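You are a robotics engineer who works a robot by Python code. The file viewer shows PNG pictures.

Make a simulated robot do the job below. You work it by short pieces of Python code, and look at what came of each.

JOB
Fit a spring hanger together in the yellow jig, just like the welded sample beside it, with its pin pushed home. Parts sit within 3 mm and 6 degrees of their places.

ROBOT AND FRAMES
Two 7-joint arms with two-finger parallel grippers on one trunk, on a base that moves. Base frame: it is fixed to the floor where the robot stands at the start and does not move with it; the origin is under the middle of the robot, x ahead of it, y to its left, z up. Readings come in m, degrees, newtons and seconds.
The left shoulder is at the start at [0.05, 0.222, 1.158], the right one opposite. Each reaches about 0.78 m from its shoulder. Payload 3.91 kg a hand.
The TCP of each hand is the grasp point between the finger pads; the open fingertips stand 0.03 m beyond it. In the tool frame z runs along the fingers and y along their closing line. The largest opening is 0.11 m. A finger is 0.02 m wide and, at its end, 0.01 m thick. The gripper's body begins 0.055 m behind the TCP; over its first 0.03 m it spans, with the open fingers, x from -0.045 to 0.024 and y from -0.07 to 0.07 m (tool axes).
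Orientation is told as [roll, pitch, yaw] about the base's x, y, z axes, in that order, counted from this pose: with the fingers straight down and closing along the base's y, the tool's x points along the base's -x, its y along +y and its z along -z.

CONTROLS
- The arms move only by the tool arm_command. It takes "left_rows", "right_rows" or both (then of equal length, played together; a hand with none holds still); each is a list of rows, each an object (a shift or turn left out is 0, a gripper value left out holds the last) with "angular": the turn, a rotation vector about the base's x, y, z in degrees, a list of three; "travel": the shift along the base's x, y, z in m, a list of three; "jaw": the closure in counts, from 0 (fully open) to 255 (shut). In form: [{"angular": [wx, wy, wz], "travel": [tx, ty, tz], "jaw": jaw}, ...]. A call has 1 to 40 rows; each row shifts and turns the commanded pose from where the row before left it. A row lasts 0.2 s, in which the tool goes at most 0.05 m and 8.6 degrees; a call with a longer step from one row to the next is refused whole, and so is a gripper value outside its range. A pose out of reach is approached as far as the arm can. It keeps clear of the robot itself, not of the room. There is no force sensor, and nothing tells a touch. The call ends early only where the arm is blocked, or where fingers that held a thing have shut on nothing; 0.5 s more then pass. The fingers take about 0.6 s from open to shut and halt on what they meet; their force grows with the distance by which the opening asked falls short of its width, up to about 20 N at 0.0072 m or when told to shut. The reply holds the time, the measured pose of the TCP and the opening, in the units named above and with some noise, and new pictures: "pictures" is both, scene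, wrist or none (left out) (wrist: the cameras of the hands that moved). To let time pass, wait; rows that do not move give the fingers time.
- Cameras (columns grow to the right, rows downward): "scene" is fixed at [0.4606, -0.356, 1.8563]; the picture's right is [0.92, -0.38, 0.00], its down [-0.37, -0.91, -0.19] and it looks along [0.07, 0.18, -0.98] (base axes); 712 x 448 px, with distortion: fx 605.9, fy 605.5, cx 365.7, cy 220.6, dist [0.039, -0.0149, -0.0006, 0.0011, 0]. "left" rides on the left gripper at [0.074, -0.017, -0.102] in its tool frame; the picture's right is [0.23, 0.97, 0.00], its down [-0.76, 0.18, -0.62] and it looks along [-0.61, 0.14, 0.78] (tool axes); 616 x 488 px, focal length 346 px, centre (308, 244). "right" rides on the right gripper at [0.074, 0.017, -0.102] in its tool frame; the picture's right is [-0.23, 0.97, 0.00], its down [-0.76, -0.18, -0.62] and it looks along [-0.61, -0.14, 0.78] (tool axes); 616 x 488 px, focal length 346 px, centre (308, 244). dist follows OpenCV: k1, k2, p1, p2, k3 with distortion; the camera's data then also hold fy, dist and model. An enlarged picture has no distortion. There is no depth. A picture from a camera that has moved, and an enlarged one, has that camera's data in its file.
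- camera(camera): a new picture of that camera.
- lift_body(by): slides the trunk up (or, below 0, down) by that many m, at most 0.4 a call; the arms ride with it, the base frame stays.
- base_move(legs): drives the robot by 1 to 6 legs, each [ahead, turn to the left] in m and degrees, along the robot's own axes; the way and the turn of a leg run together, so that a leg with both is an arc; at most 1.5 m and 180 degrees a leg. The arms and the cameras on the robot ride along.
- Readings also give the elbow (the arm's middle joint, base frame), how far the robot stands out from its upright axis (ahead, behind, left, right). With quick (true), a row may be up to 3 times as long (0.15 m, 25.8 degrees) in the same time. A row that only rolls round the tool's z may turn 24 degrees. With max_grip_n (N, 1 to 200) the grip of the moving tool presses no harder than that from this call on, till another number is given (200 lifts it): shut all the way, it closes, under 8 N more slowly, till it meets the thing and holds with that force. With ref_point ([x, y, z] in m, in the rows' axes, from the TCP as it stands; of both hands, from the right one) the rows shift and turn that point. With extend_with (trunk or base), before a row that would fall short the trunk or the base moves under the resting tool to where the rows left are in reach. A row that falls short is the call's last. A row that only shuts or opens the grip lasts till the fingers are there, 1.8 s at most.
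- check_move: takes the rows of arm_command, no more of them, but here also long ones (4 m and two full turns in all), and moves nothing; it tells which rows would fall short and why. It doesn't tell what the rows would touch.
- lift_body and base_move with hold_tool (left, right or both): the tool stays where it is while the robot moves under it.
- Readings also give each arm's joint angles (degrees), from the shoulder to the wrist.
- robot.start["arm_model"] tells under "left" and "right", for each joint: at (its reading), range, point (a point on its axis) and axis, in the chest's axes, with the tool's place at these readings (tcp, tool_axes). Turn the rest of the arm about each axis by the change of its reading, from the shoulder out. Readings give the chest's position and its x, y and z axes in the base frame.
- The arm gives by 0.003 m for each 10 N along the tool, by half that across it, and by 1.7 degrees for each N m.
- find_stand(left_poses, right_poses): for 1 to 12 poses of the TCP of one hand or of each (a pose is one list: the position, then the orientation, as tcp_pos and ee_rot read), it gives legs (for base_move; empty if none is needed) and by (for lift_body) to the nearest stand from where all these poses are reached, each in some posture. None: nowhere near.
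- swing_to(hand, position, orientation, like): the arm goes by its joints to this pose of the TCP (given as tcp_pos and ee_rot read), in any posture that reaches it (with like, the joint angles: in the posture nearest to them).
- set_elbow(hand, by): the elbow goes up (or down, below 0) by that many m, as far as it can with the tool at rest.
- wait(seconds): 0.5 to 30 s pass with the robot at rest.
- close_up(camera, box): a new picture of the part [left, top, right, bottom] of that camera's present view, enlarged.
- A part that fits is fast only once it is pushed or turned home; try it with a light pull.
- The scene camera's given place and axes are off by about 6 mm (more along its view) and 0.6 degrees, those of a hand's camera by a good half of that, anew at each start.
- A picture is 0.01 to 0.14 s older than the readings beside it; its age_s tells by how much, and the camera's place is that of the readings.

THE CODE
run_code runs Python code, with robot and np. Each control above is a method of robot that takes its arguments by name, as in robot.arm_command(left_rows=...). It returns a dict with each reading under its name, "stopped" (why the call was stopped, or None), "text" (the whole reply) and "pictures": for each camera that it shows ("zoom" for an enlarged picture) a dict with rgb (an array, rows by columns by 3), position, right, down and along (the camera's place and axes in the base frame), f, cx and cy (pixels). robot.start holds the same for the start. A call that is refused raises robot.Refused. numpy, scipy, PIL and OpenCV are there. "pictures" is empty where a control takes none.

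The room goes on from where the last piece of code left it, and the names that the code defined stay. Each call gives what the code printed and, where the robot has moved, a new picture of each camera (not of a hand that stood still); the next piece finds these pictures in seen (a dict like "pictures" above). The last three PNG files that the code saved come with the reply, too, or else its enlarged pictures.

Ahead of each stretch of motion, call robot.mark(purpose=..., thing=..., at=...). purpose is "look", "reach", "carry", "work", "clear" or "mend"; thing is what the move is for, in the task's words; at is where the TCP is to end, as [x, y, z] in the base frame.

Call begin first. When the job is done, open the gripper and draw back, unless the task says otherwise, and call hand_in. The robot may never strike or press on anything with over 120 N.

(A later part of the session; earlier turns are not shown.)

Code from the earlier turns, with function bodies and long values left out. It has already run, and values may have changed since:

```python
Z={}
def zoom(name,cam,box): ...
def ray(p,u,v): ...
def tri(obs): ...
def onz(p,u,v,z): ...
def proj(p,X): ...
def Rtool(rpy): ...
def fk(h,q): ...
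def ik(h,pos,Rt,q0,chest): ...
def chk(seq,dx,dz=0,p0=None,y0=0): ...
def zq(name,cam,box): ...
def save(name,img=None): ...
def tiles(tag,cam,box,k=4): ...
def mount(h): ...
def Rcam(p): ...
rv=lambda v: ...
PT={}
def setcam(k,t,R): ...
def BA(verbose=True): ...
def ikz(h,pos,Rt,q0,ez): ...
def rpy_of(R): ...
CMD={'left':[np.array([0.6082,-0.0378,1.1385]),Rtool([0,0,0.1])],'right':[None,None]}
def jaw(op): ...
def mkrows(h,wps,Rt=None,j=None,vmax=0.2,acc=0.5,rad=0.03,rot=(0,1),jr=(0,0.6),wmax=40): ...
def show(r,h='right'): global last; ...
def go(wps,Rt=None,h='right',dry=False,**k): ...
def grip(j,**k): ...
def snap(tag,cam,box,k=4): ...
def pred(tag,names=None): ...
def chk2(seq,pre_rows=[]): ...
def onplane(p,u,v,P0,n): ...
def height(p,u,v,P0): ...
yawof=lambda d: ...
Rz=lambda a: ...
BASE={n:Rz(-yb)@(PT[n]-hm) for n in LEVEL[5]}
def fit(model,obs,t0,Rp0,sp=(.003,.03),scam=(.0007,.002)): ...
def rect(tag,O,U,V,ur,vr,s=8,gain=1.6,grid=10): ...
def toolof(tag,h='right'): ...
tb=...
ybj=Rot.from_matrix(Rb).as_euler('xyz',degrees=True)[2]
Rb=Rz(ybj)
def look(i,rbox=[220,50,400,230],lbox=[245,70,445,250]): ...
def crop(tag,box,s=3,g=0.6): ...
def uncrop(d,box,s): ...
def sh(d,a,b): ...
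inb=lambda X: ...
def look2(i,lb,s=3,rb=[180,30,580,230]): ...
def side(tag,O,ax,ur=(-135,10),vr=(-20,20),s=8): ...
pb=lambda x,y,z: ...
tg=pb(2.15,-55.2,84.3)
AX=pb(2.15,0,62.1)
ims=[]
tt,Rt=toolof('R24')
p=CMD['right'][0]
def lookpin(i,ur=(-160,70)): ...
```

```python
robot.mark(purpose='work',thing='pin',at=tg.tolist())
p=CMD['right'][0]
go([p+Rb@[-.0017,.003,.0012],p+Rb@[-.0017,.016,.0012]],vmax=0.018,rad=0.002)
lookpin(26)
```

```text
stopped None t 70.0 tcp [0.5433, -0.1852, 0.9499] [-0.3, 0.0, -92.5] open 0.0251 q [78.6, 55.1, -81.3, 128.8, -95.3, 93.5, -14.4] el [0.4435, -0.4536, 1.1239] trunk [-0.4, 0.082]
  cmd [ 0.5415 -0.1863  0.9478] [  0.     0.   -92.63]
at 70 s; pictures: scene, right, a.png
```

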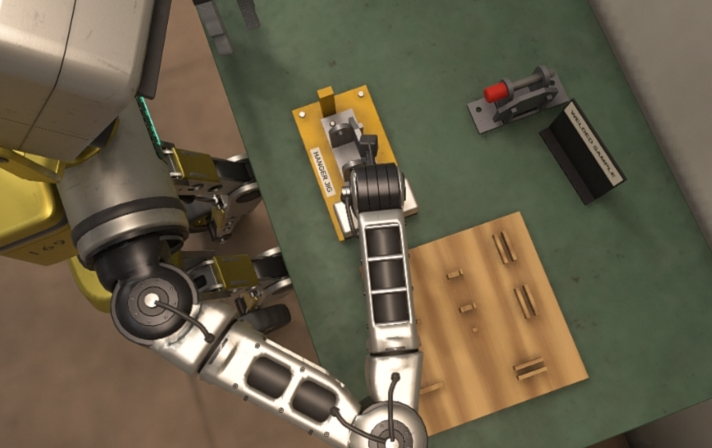

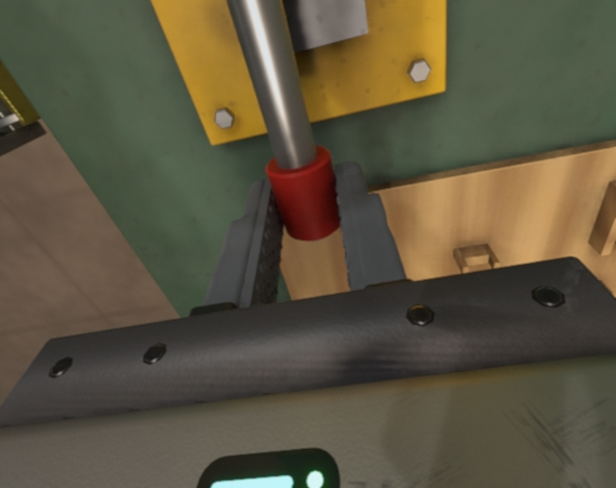

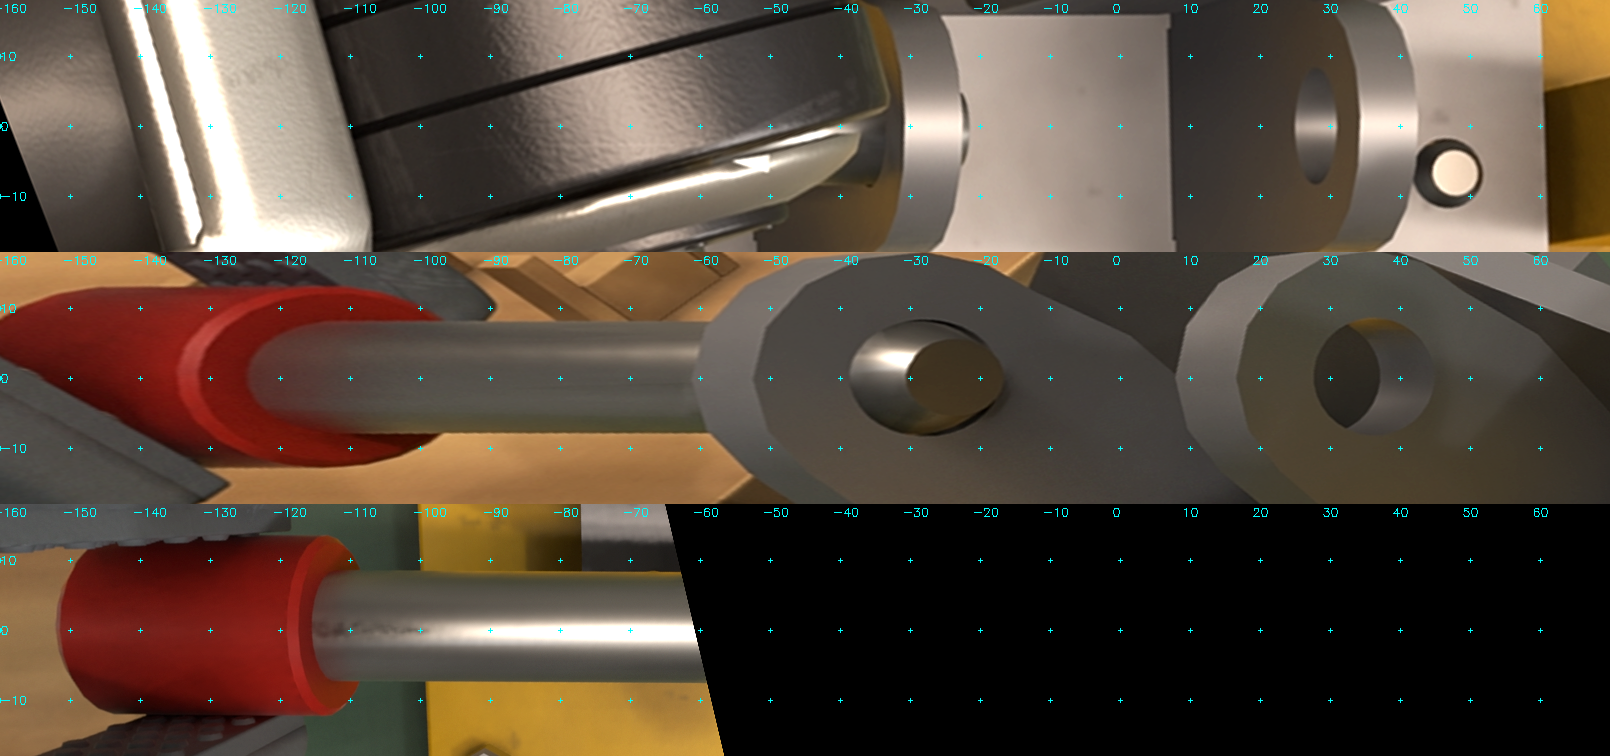

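```python
p=CMD['right'][0]
go([p+Rb@[0,.058,0]],vmax=0.035)
lookpin(27,ur=(-130,100));save('l',crop('L27',[0,0,1400,900],1))
```

```text
stopped None t 72.6 tcp [0.5451, -0.127, 0.9494] [-0.3, 0.2, -92.6] open 0.0251 q [79.7, 42.7, -83.0, 125.4, -96.0, 94.2, -5.3] el [0.4874, -0.408, 1.1207] trunk [-0.4, 0.082]
  cmd [ 0.5439 -0.1284  0.9478] [  0.     0.   -92.63]
at 73 s; pictures: scene, right, a.png, l.png
```

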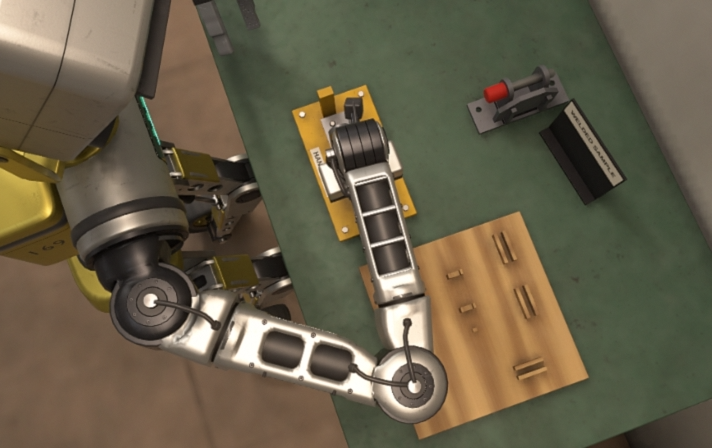

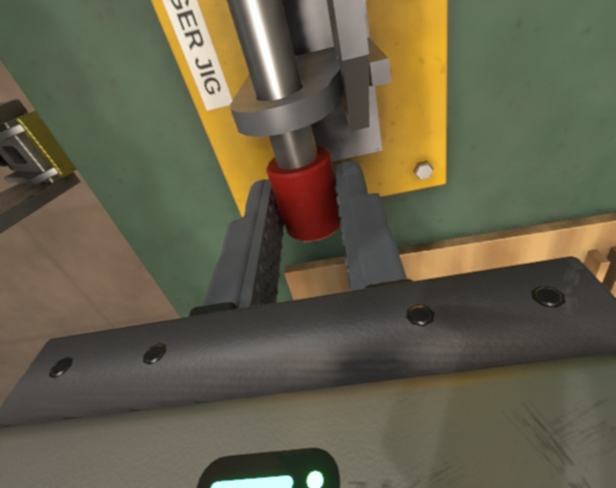

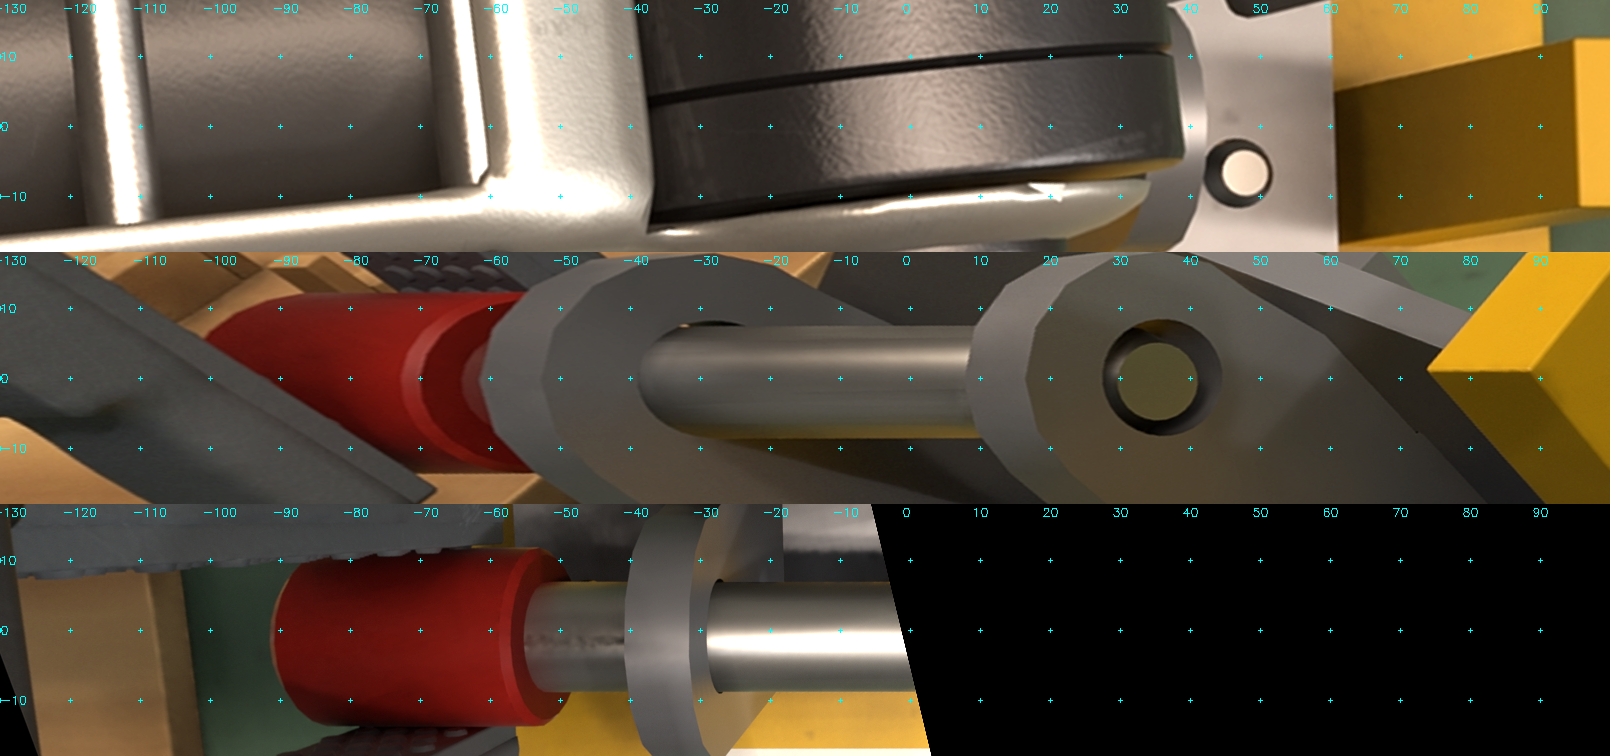

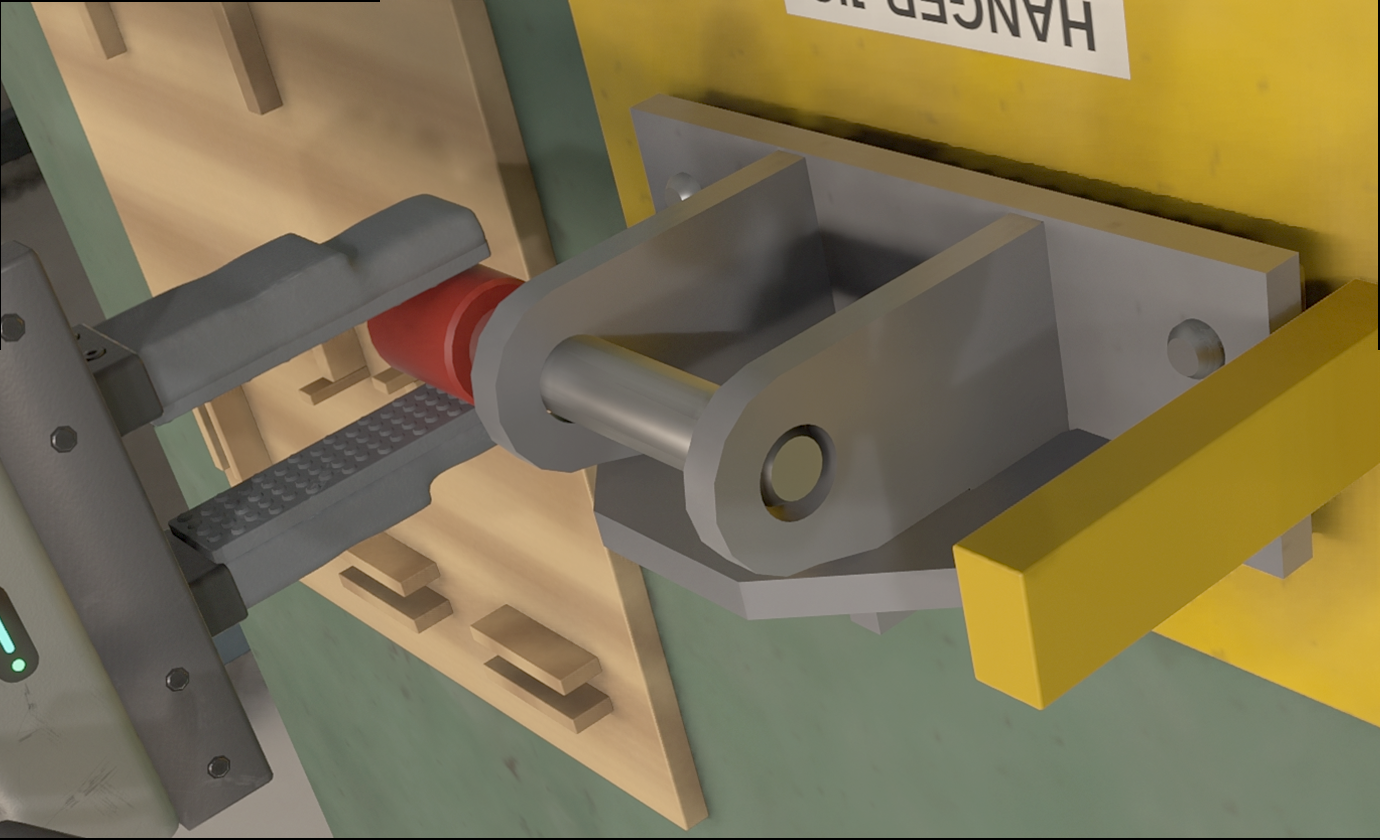

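```python
p=CMD['right'][0]
go([p+Rb@[0.0002,.0198,0]],vmax=0.02)
lookpin(28,ur=(-130,100));save('l',crop('L28',[0,0,1400,900],1));save('r',crop('R28',[0,0,1400,1200],1))
```

```text
stopped None t 74.3 tcp [0.5466, -0.1085, 0.9494] [-0.2, 0.0, -92.5] open 0.0251 q [79.9, 38.7, -83.2, 123.7, -96.1, 94.7, -3.1] el [0.5033, -0.3952, 1.1174] trunk [-0.4, 0.082]
  cmd [ 0.5449 -0.1086  0.9478] [  0.     0.   -92.63]
at 74 s; pictures: scene, right, a.png, l.png, r.png
```

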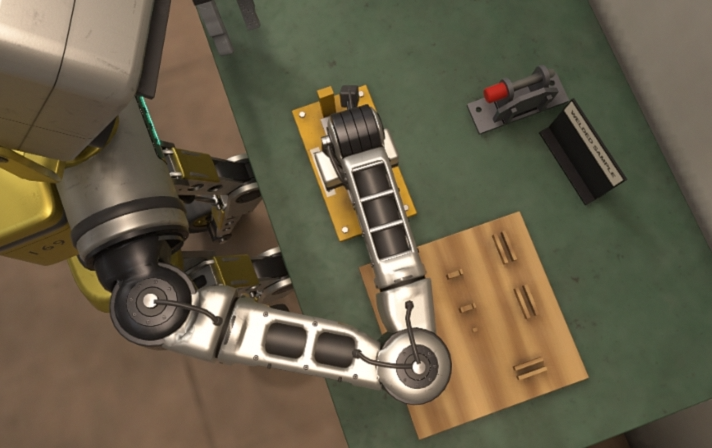

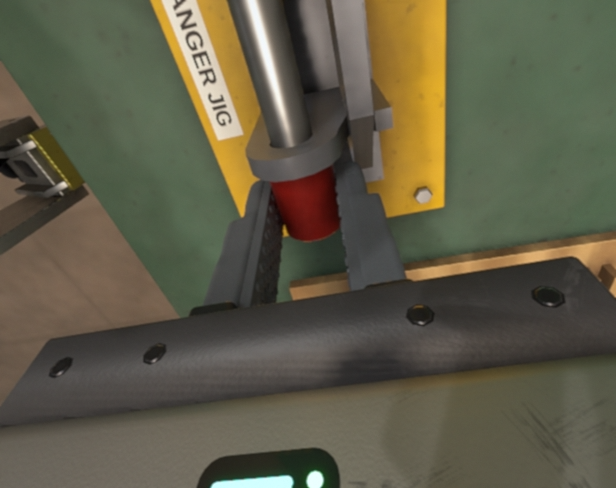

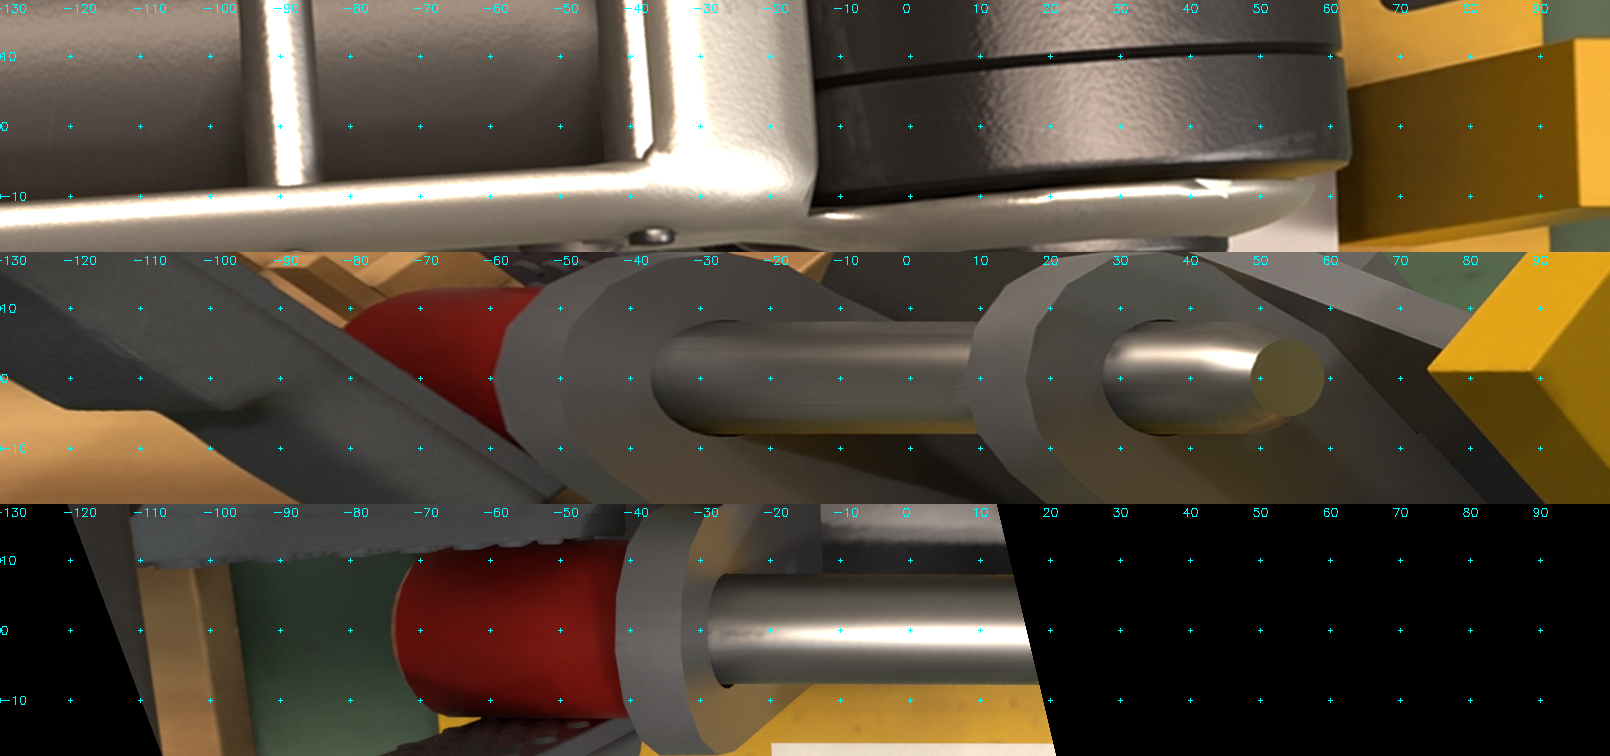

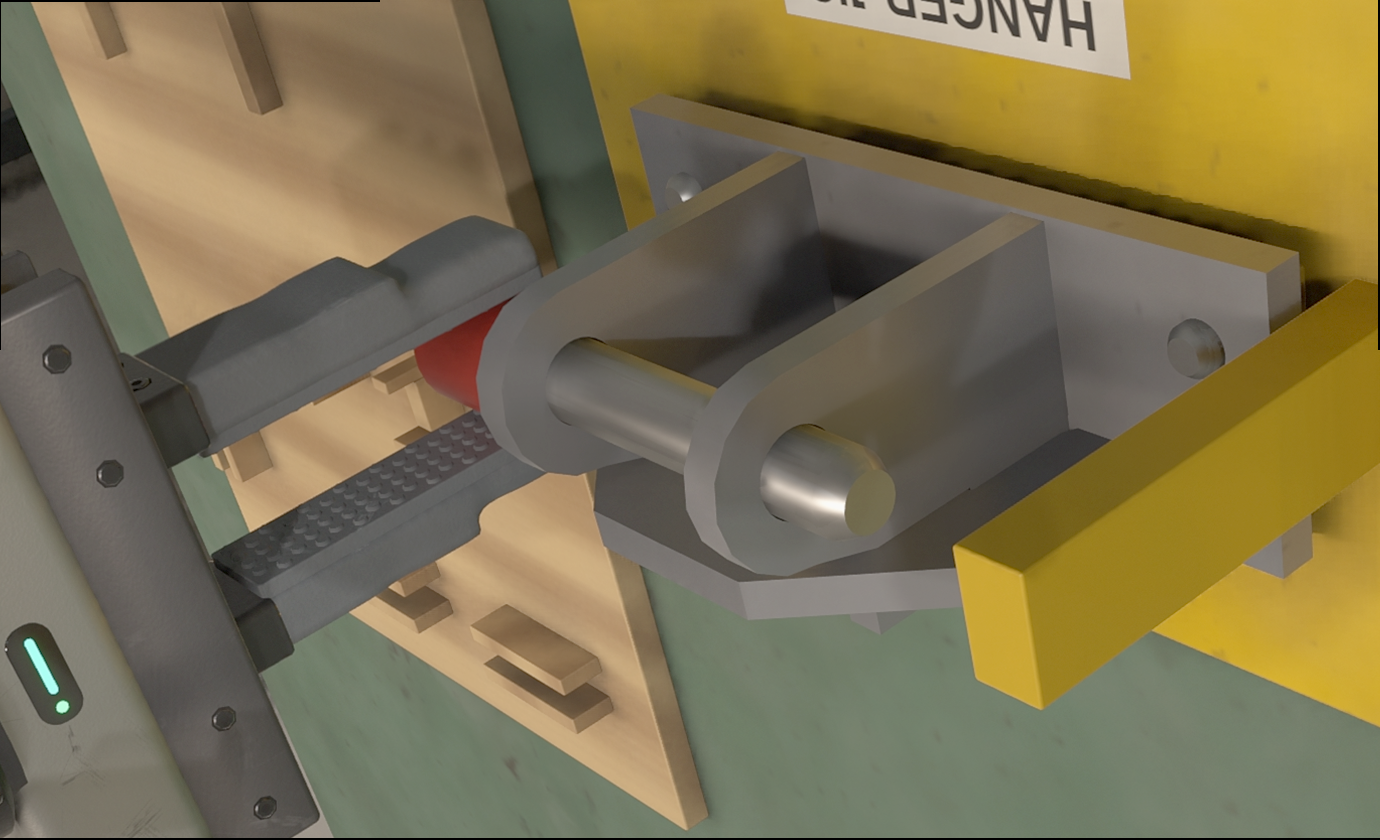

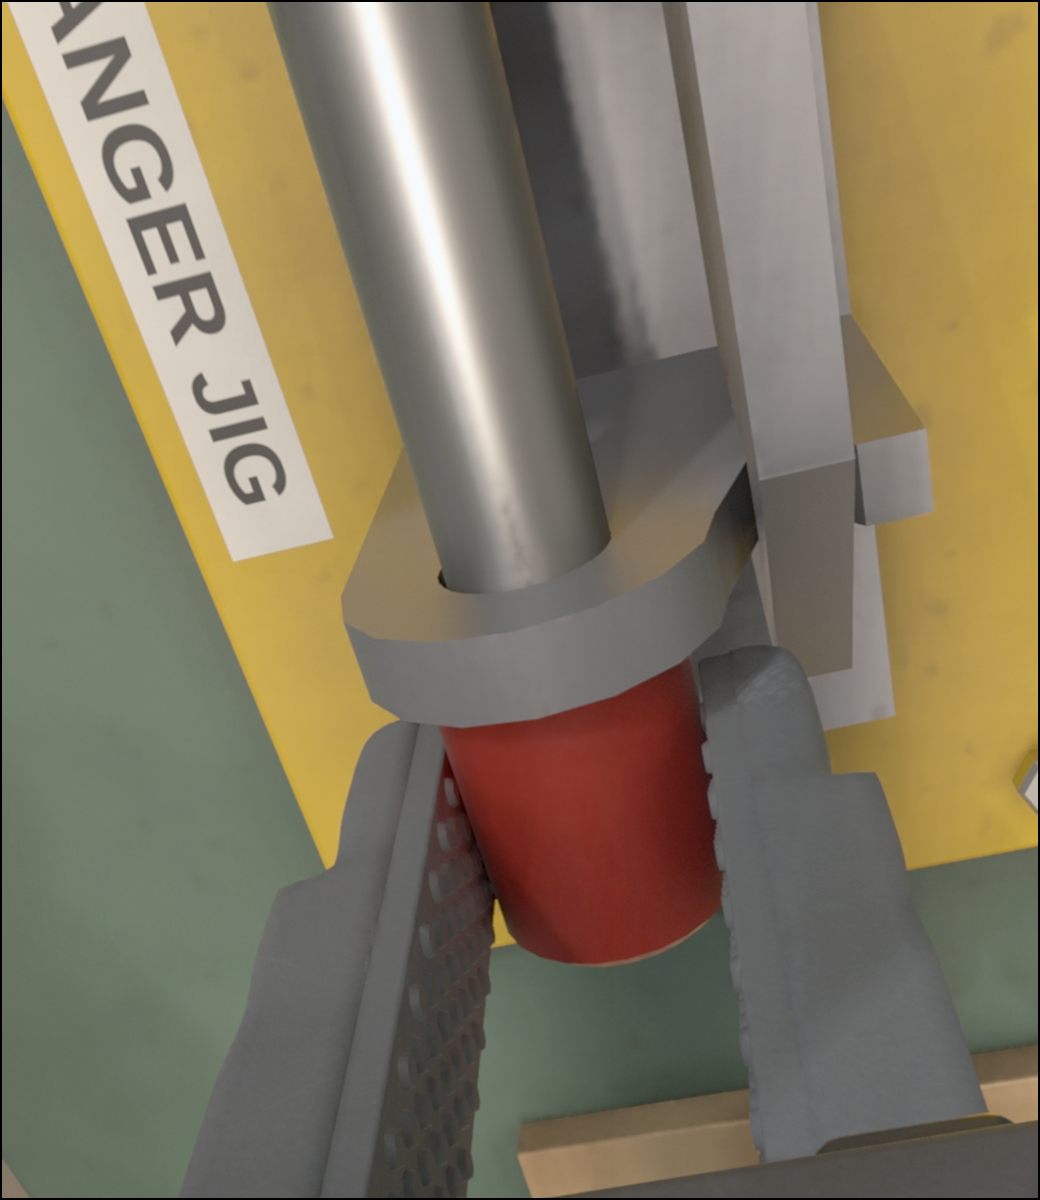

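```python
p=CMD['right'][0]
go([p+Rb@[-0.0002,-.0022,0]],vmax=0.006)
lookpin(29,ur=(-130,100));save('r',crop('R29',[200,300,1000,1000],1))
```

```text
stopped None t 75.6 tcp [0.5455, -0.1102, 0.948] [-0.2, 0.2, -92.4] open 0.0251 q [79.8, 39.1, -83.2, 123.9, -96.2, 94.5, -3.3] el [0.4979, -0.3937, 1.1179] trunk [-0.4, 0.082]
  cmd [ 0.5446 -0.1108  0.9478] [  0.     0.   -92.63]
at 76 s; pictures: scene, a.png, r.png
```

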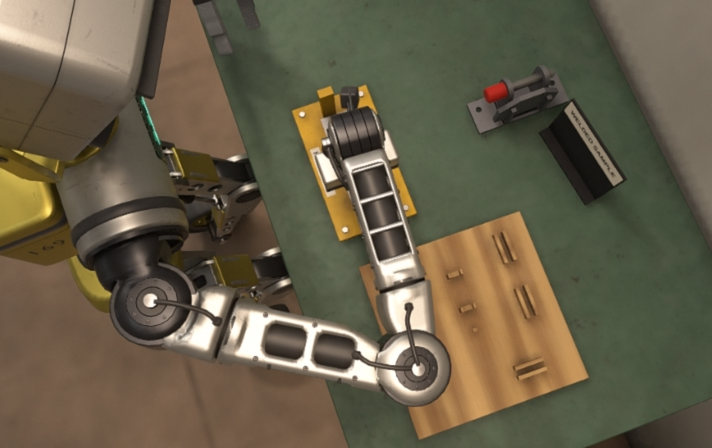

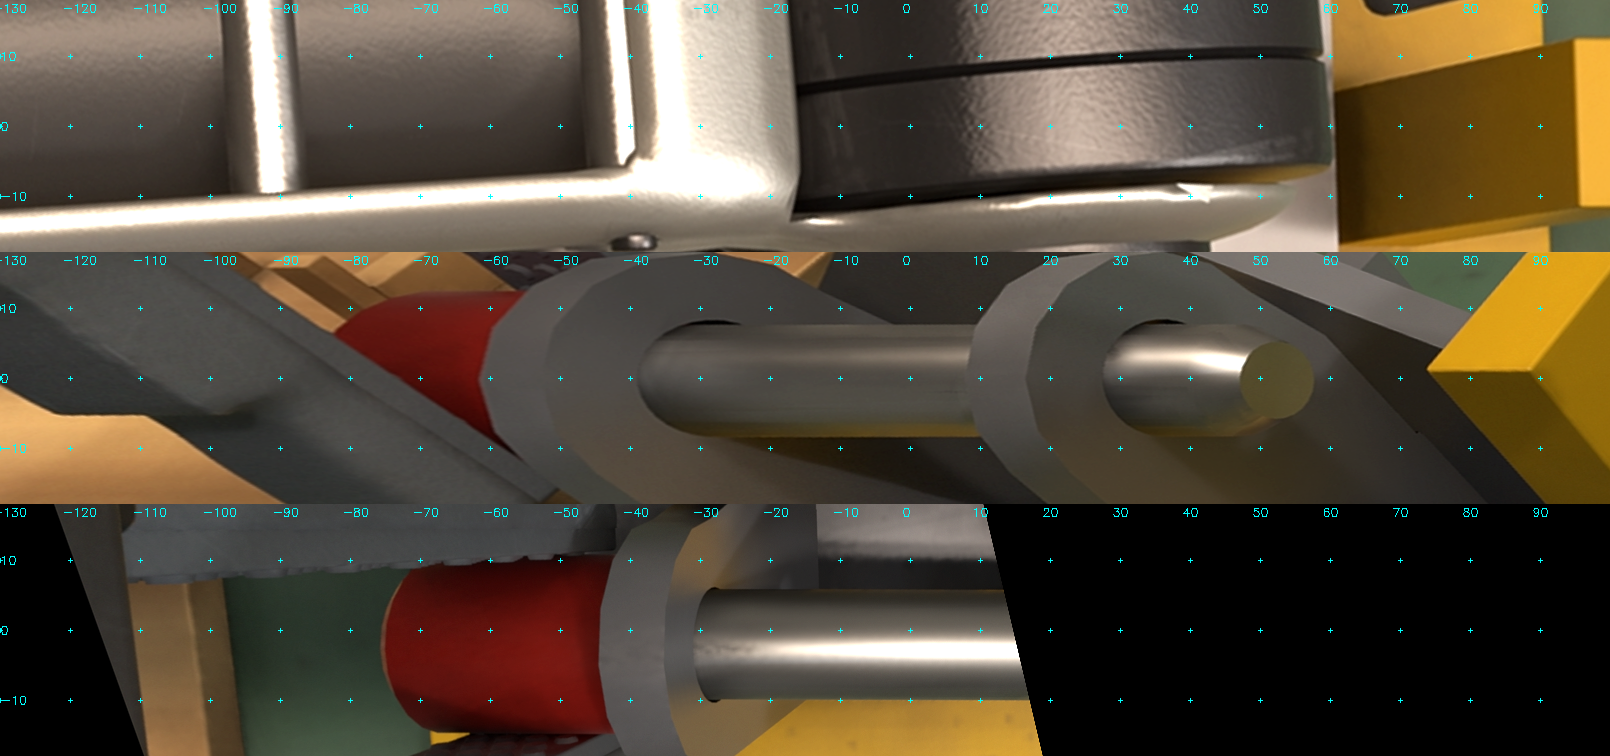

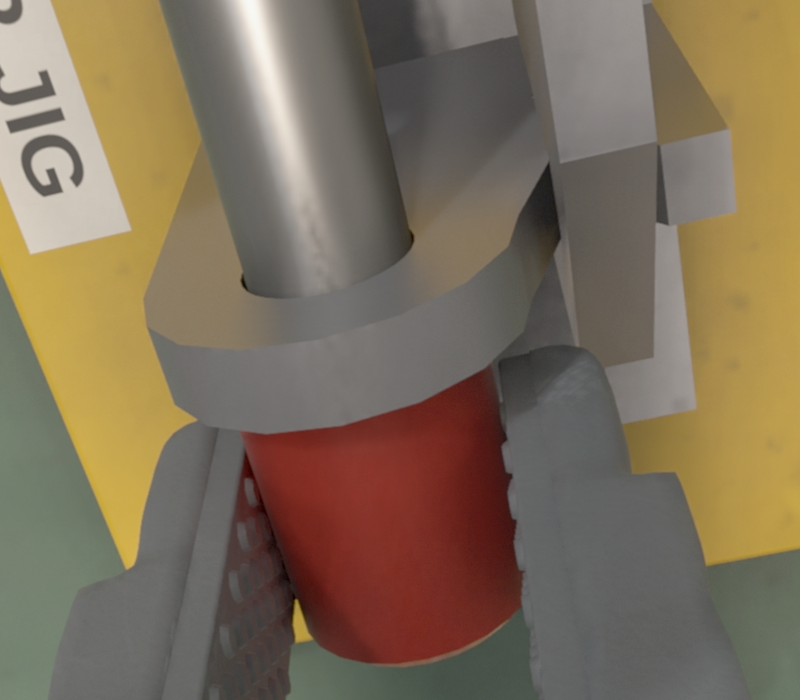

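```python
p=CMD['right'][0];end=[0.54,-0.30,1.05]
robot.mark(purpose='clear',thing='pin',at=end)
grip(jaw(0.037))
go([p+Rb@[0,-.012,.07],end],j=0,jr=(0.25,1),rad=0.035)
snap('S30','scene',[290,85,420,240],6);setcam('S30',Z['S22']['position'],Rcam(Z['S22']));save('S30')
snap('L30','left',[205,70,445,250],6);setcam('L30',Z['L22']['position'],Rcam(Z['L22']));save('l',crop('L30',[0,0,1500,1080],1))
# the sample's own frame, for a like-for-like look at its pin
dx=PT['sb']-PT['sa'];dx[2]=0;dx/=np.linalg.norm(dx);Rs=np.stack([dx,np.cross([0,0,1],dx),[0,0,1]],1);ts=PT['sh']-Rs@BASE['h2']
save('a',np.vstack([side('S30',AX,Rb[:,1],ur=(-90,80),vr=(-18,18),s=8)[0],side('L30',AX,Rb[:,1],ur=(-90,80),vr=(-18,18),s=8)[0],side('S0',ts+Rs@[.00215,0,.0621],Rs[:,1],ur=(-90,80),vr=(-18,18),s=8)[0]]))
```

```text
stopped None t 76.2 tcp [0.5456, -0.1098, 0.9475] [-0.2, 0.1, -92.4] open 0.0369 q [79.7, 39.1, -83.3, 123.9, -96.4, 94.4, -3.3] el [0.4987, -0.3936, 1.1197] trunk [-0.4, 0.082]
  cmd [ 0.5446 -0.1108  0.9478] [  0.     0.   -92.63]
stopped None t 78.6 tcp [0.5404, -0.2981, 1.0519] [0.3, 0.1, -92.5] open 0.1101 q [86.1, 74.9, -67.5, 125.3, -79.8, 105.6, -35.8] el [0.3526, -0.5039, 1.1588] trunk [-0.4, 0.082]
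  cmd [ 0.54 -0.3   1.05] [  0.     0.   -92.63]
at 79 s; pictures: scene, right, S30.png, l.png, a.png
```

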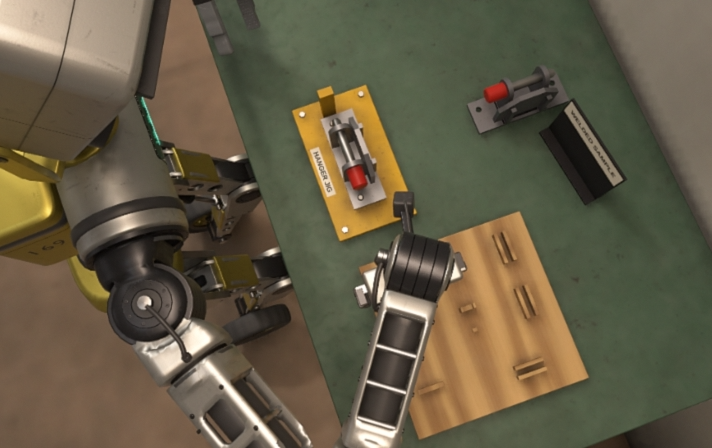

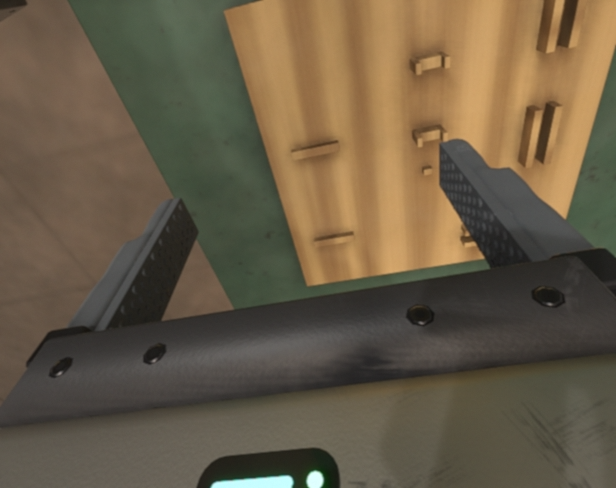

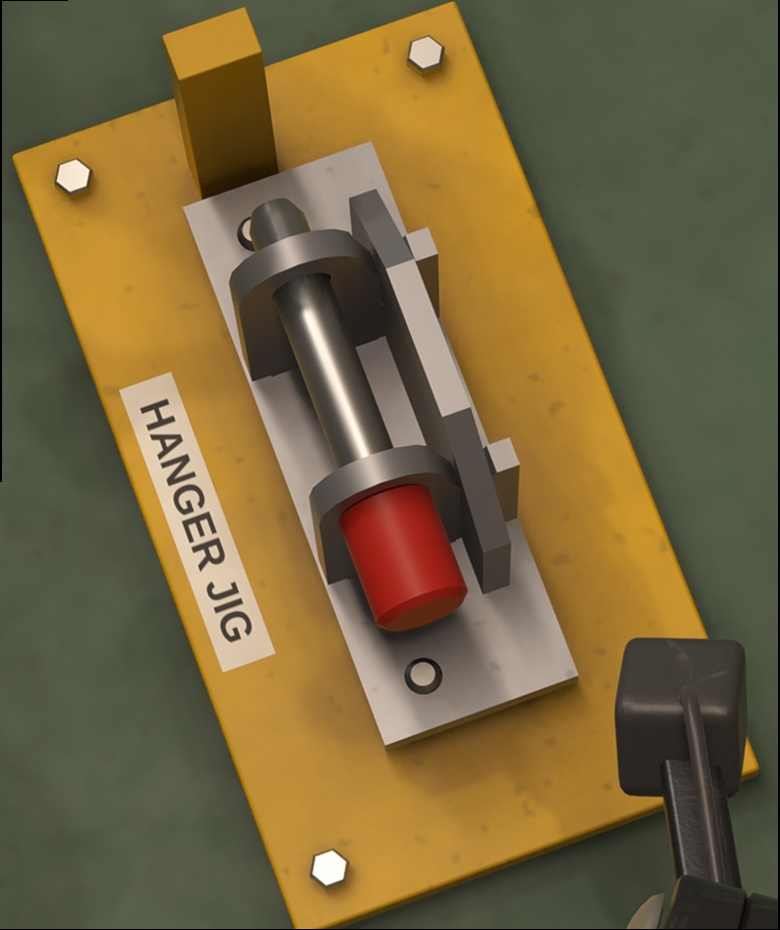

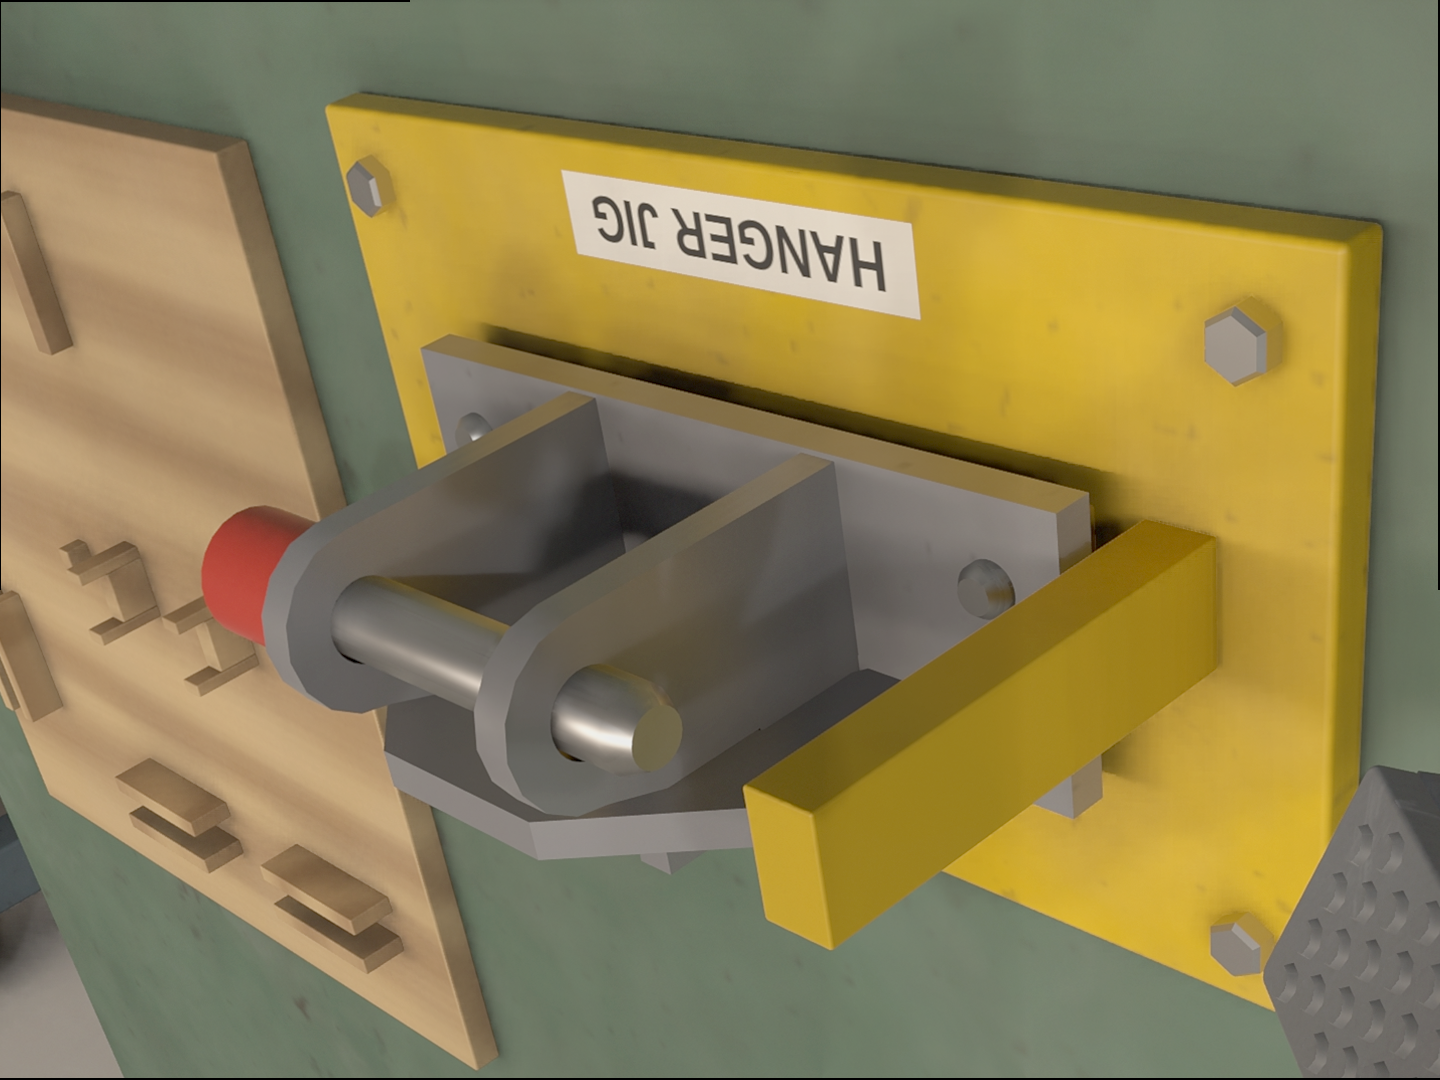

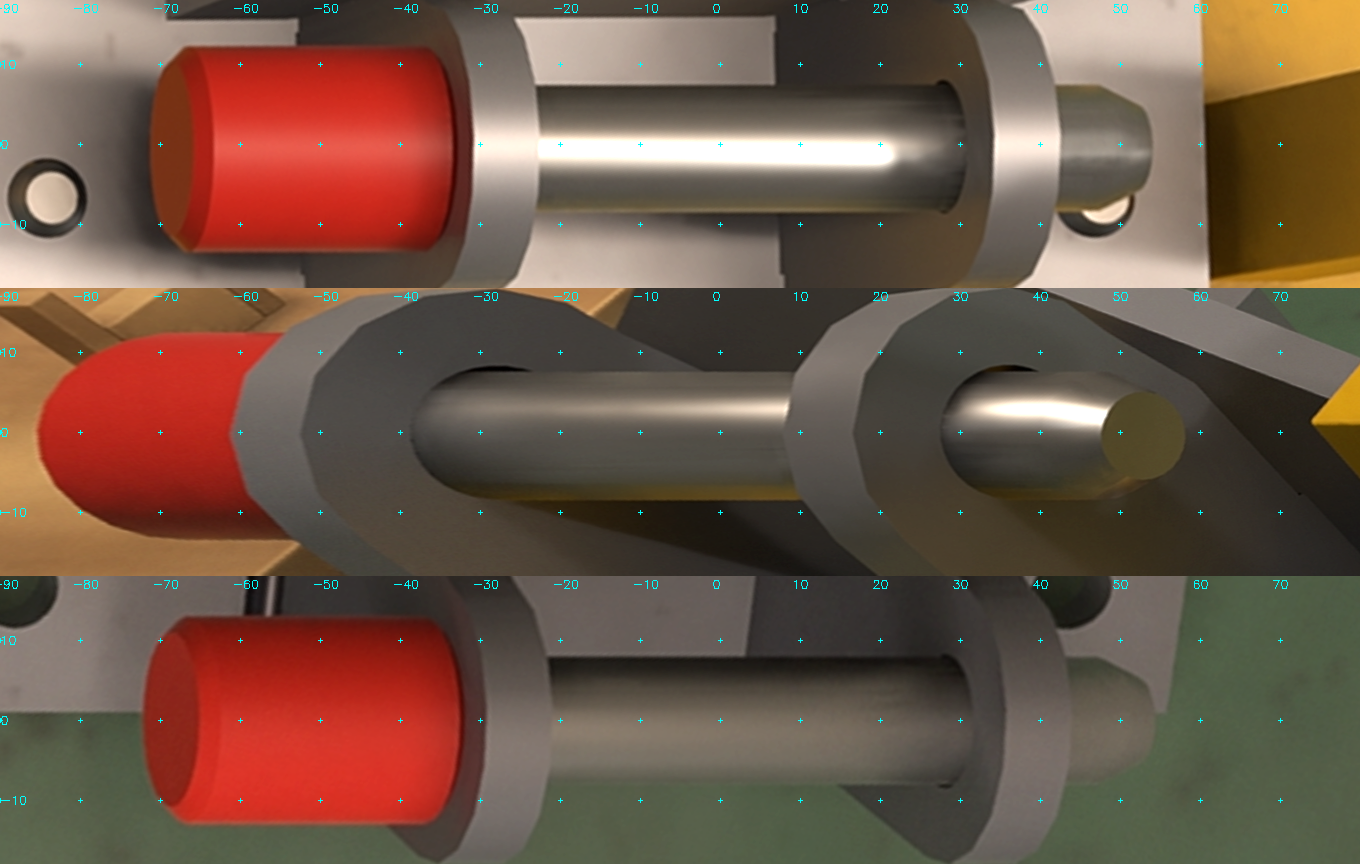

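Request:
hand_in()

```text
Handed in.
```

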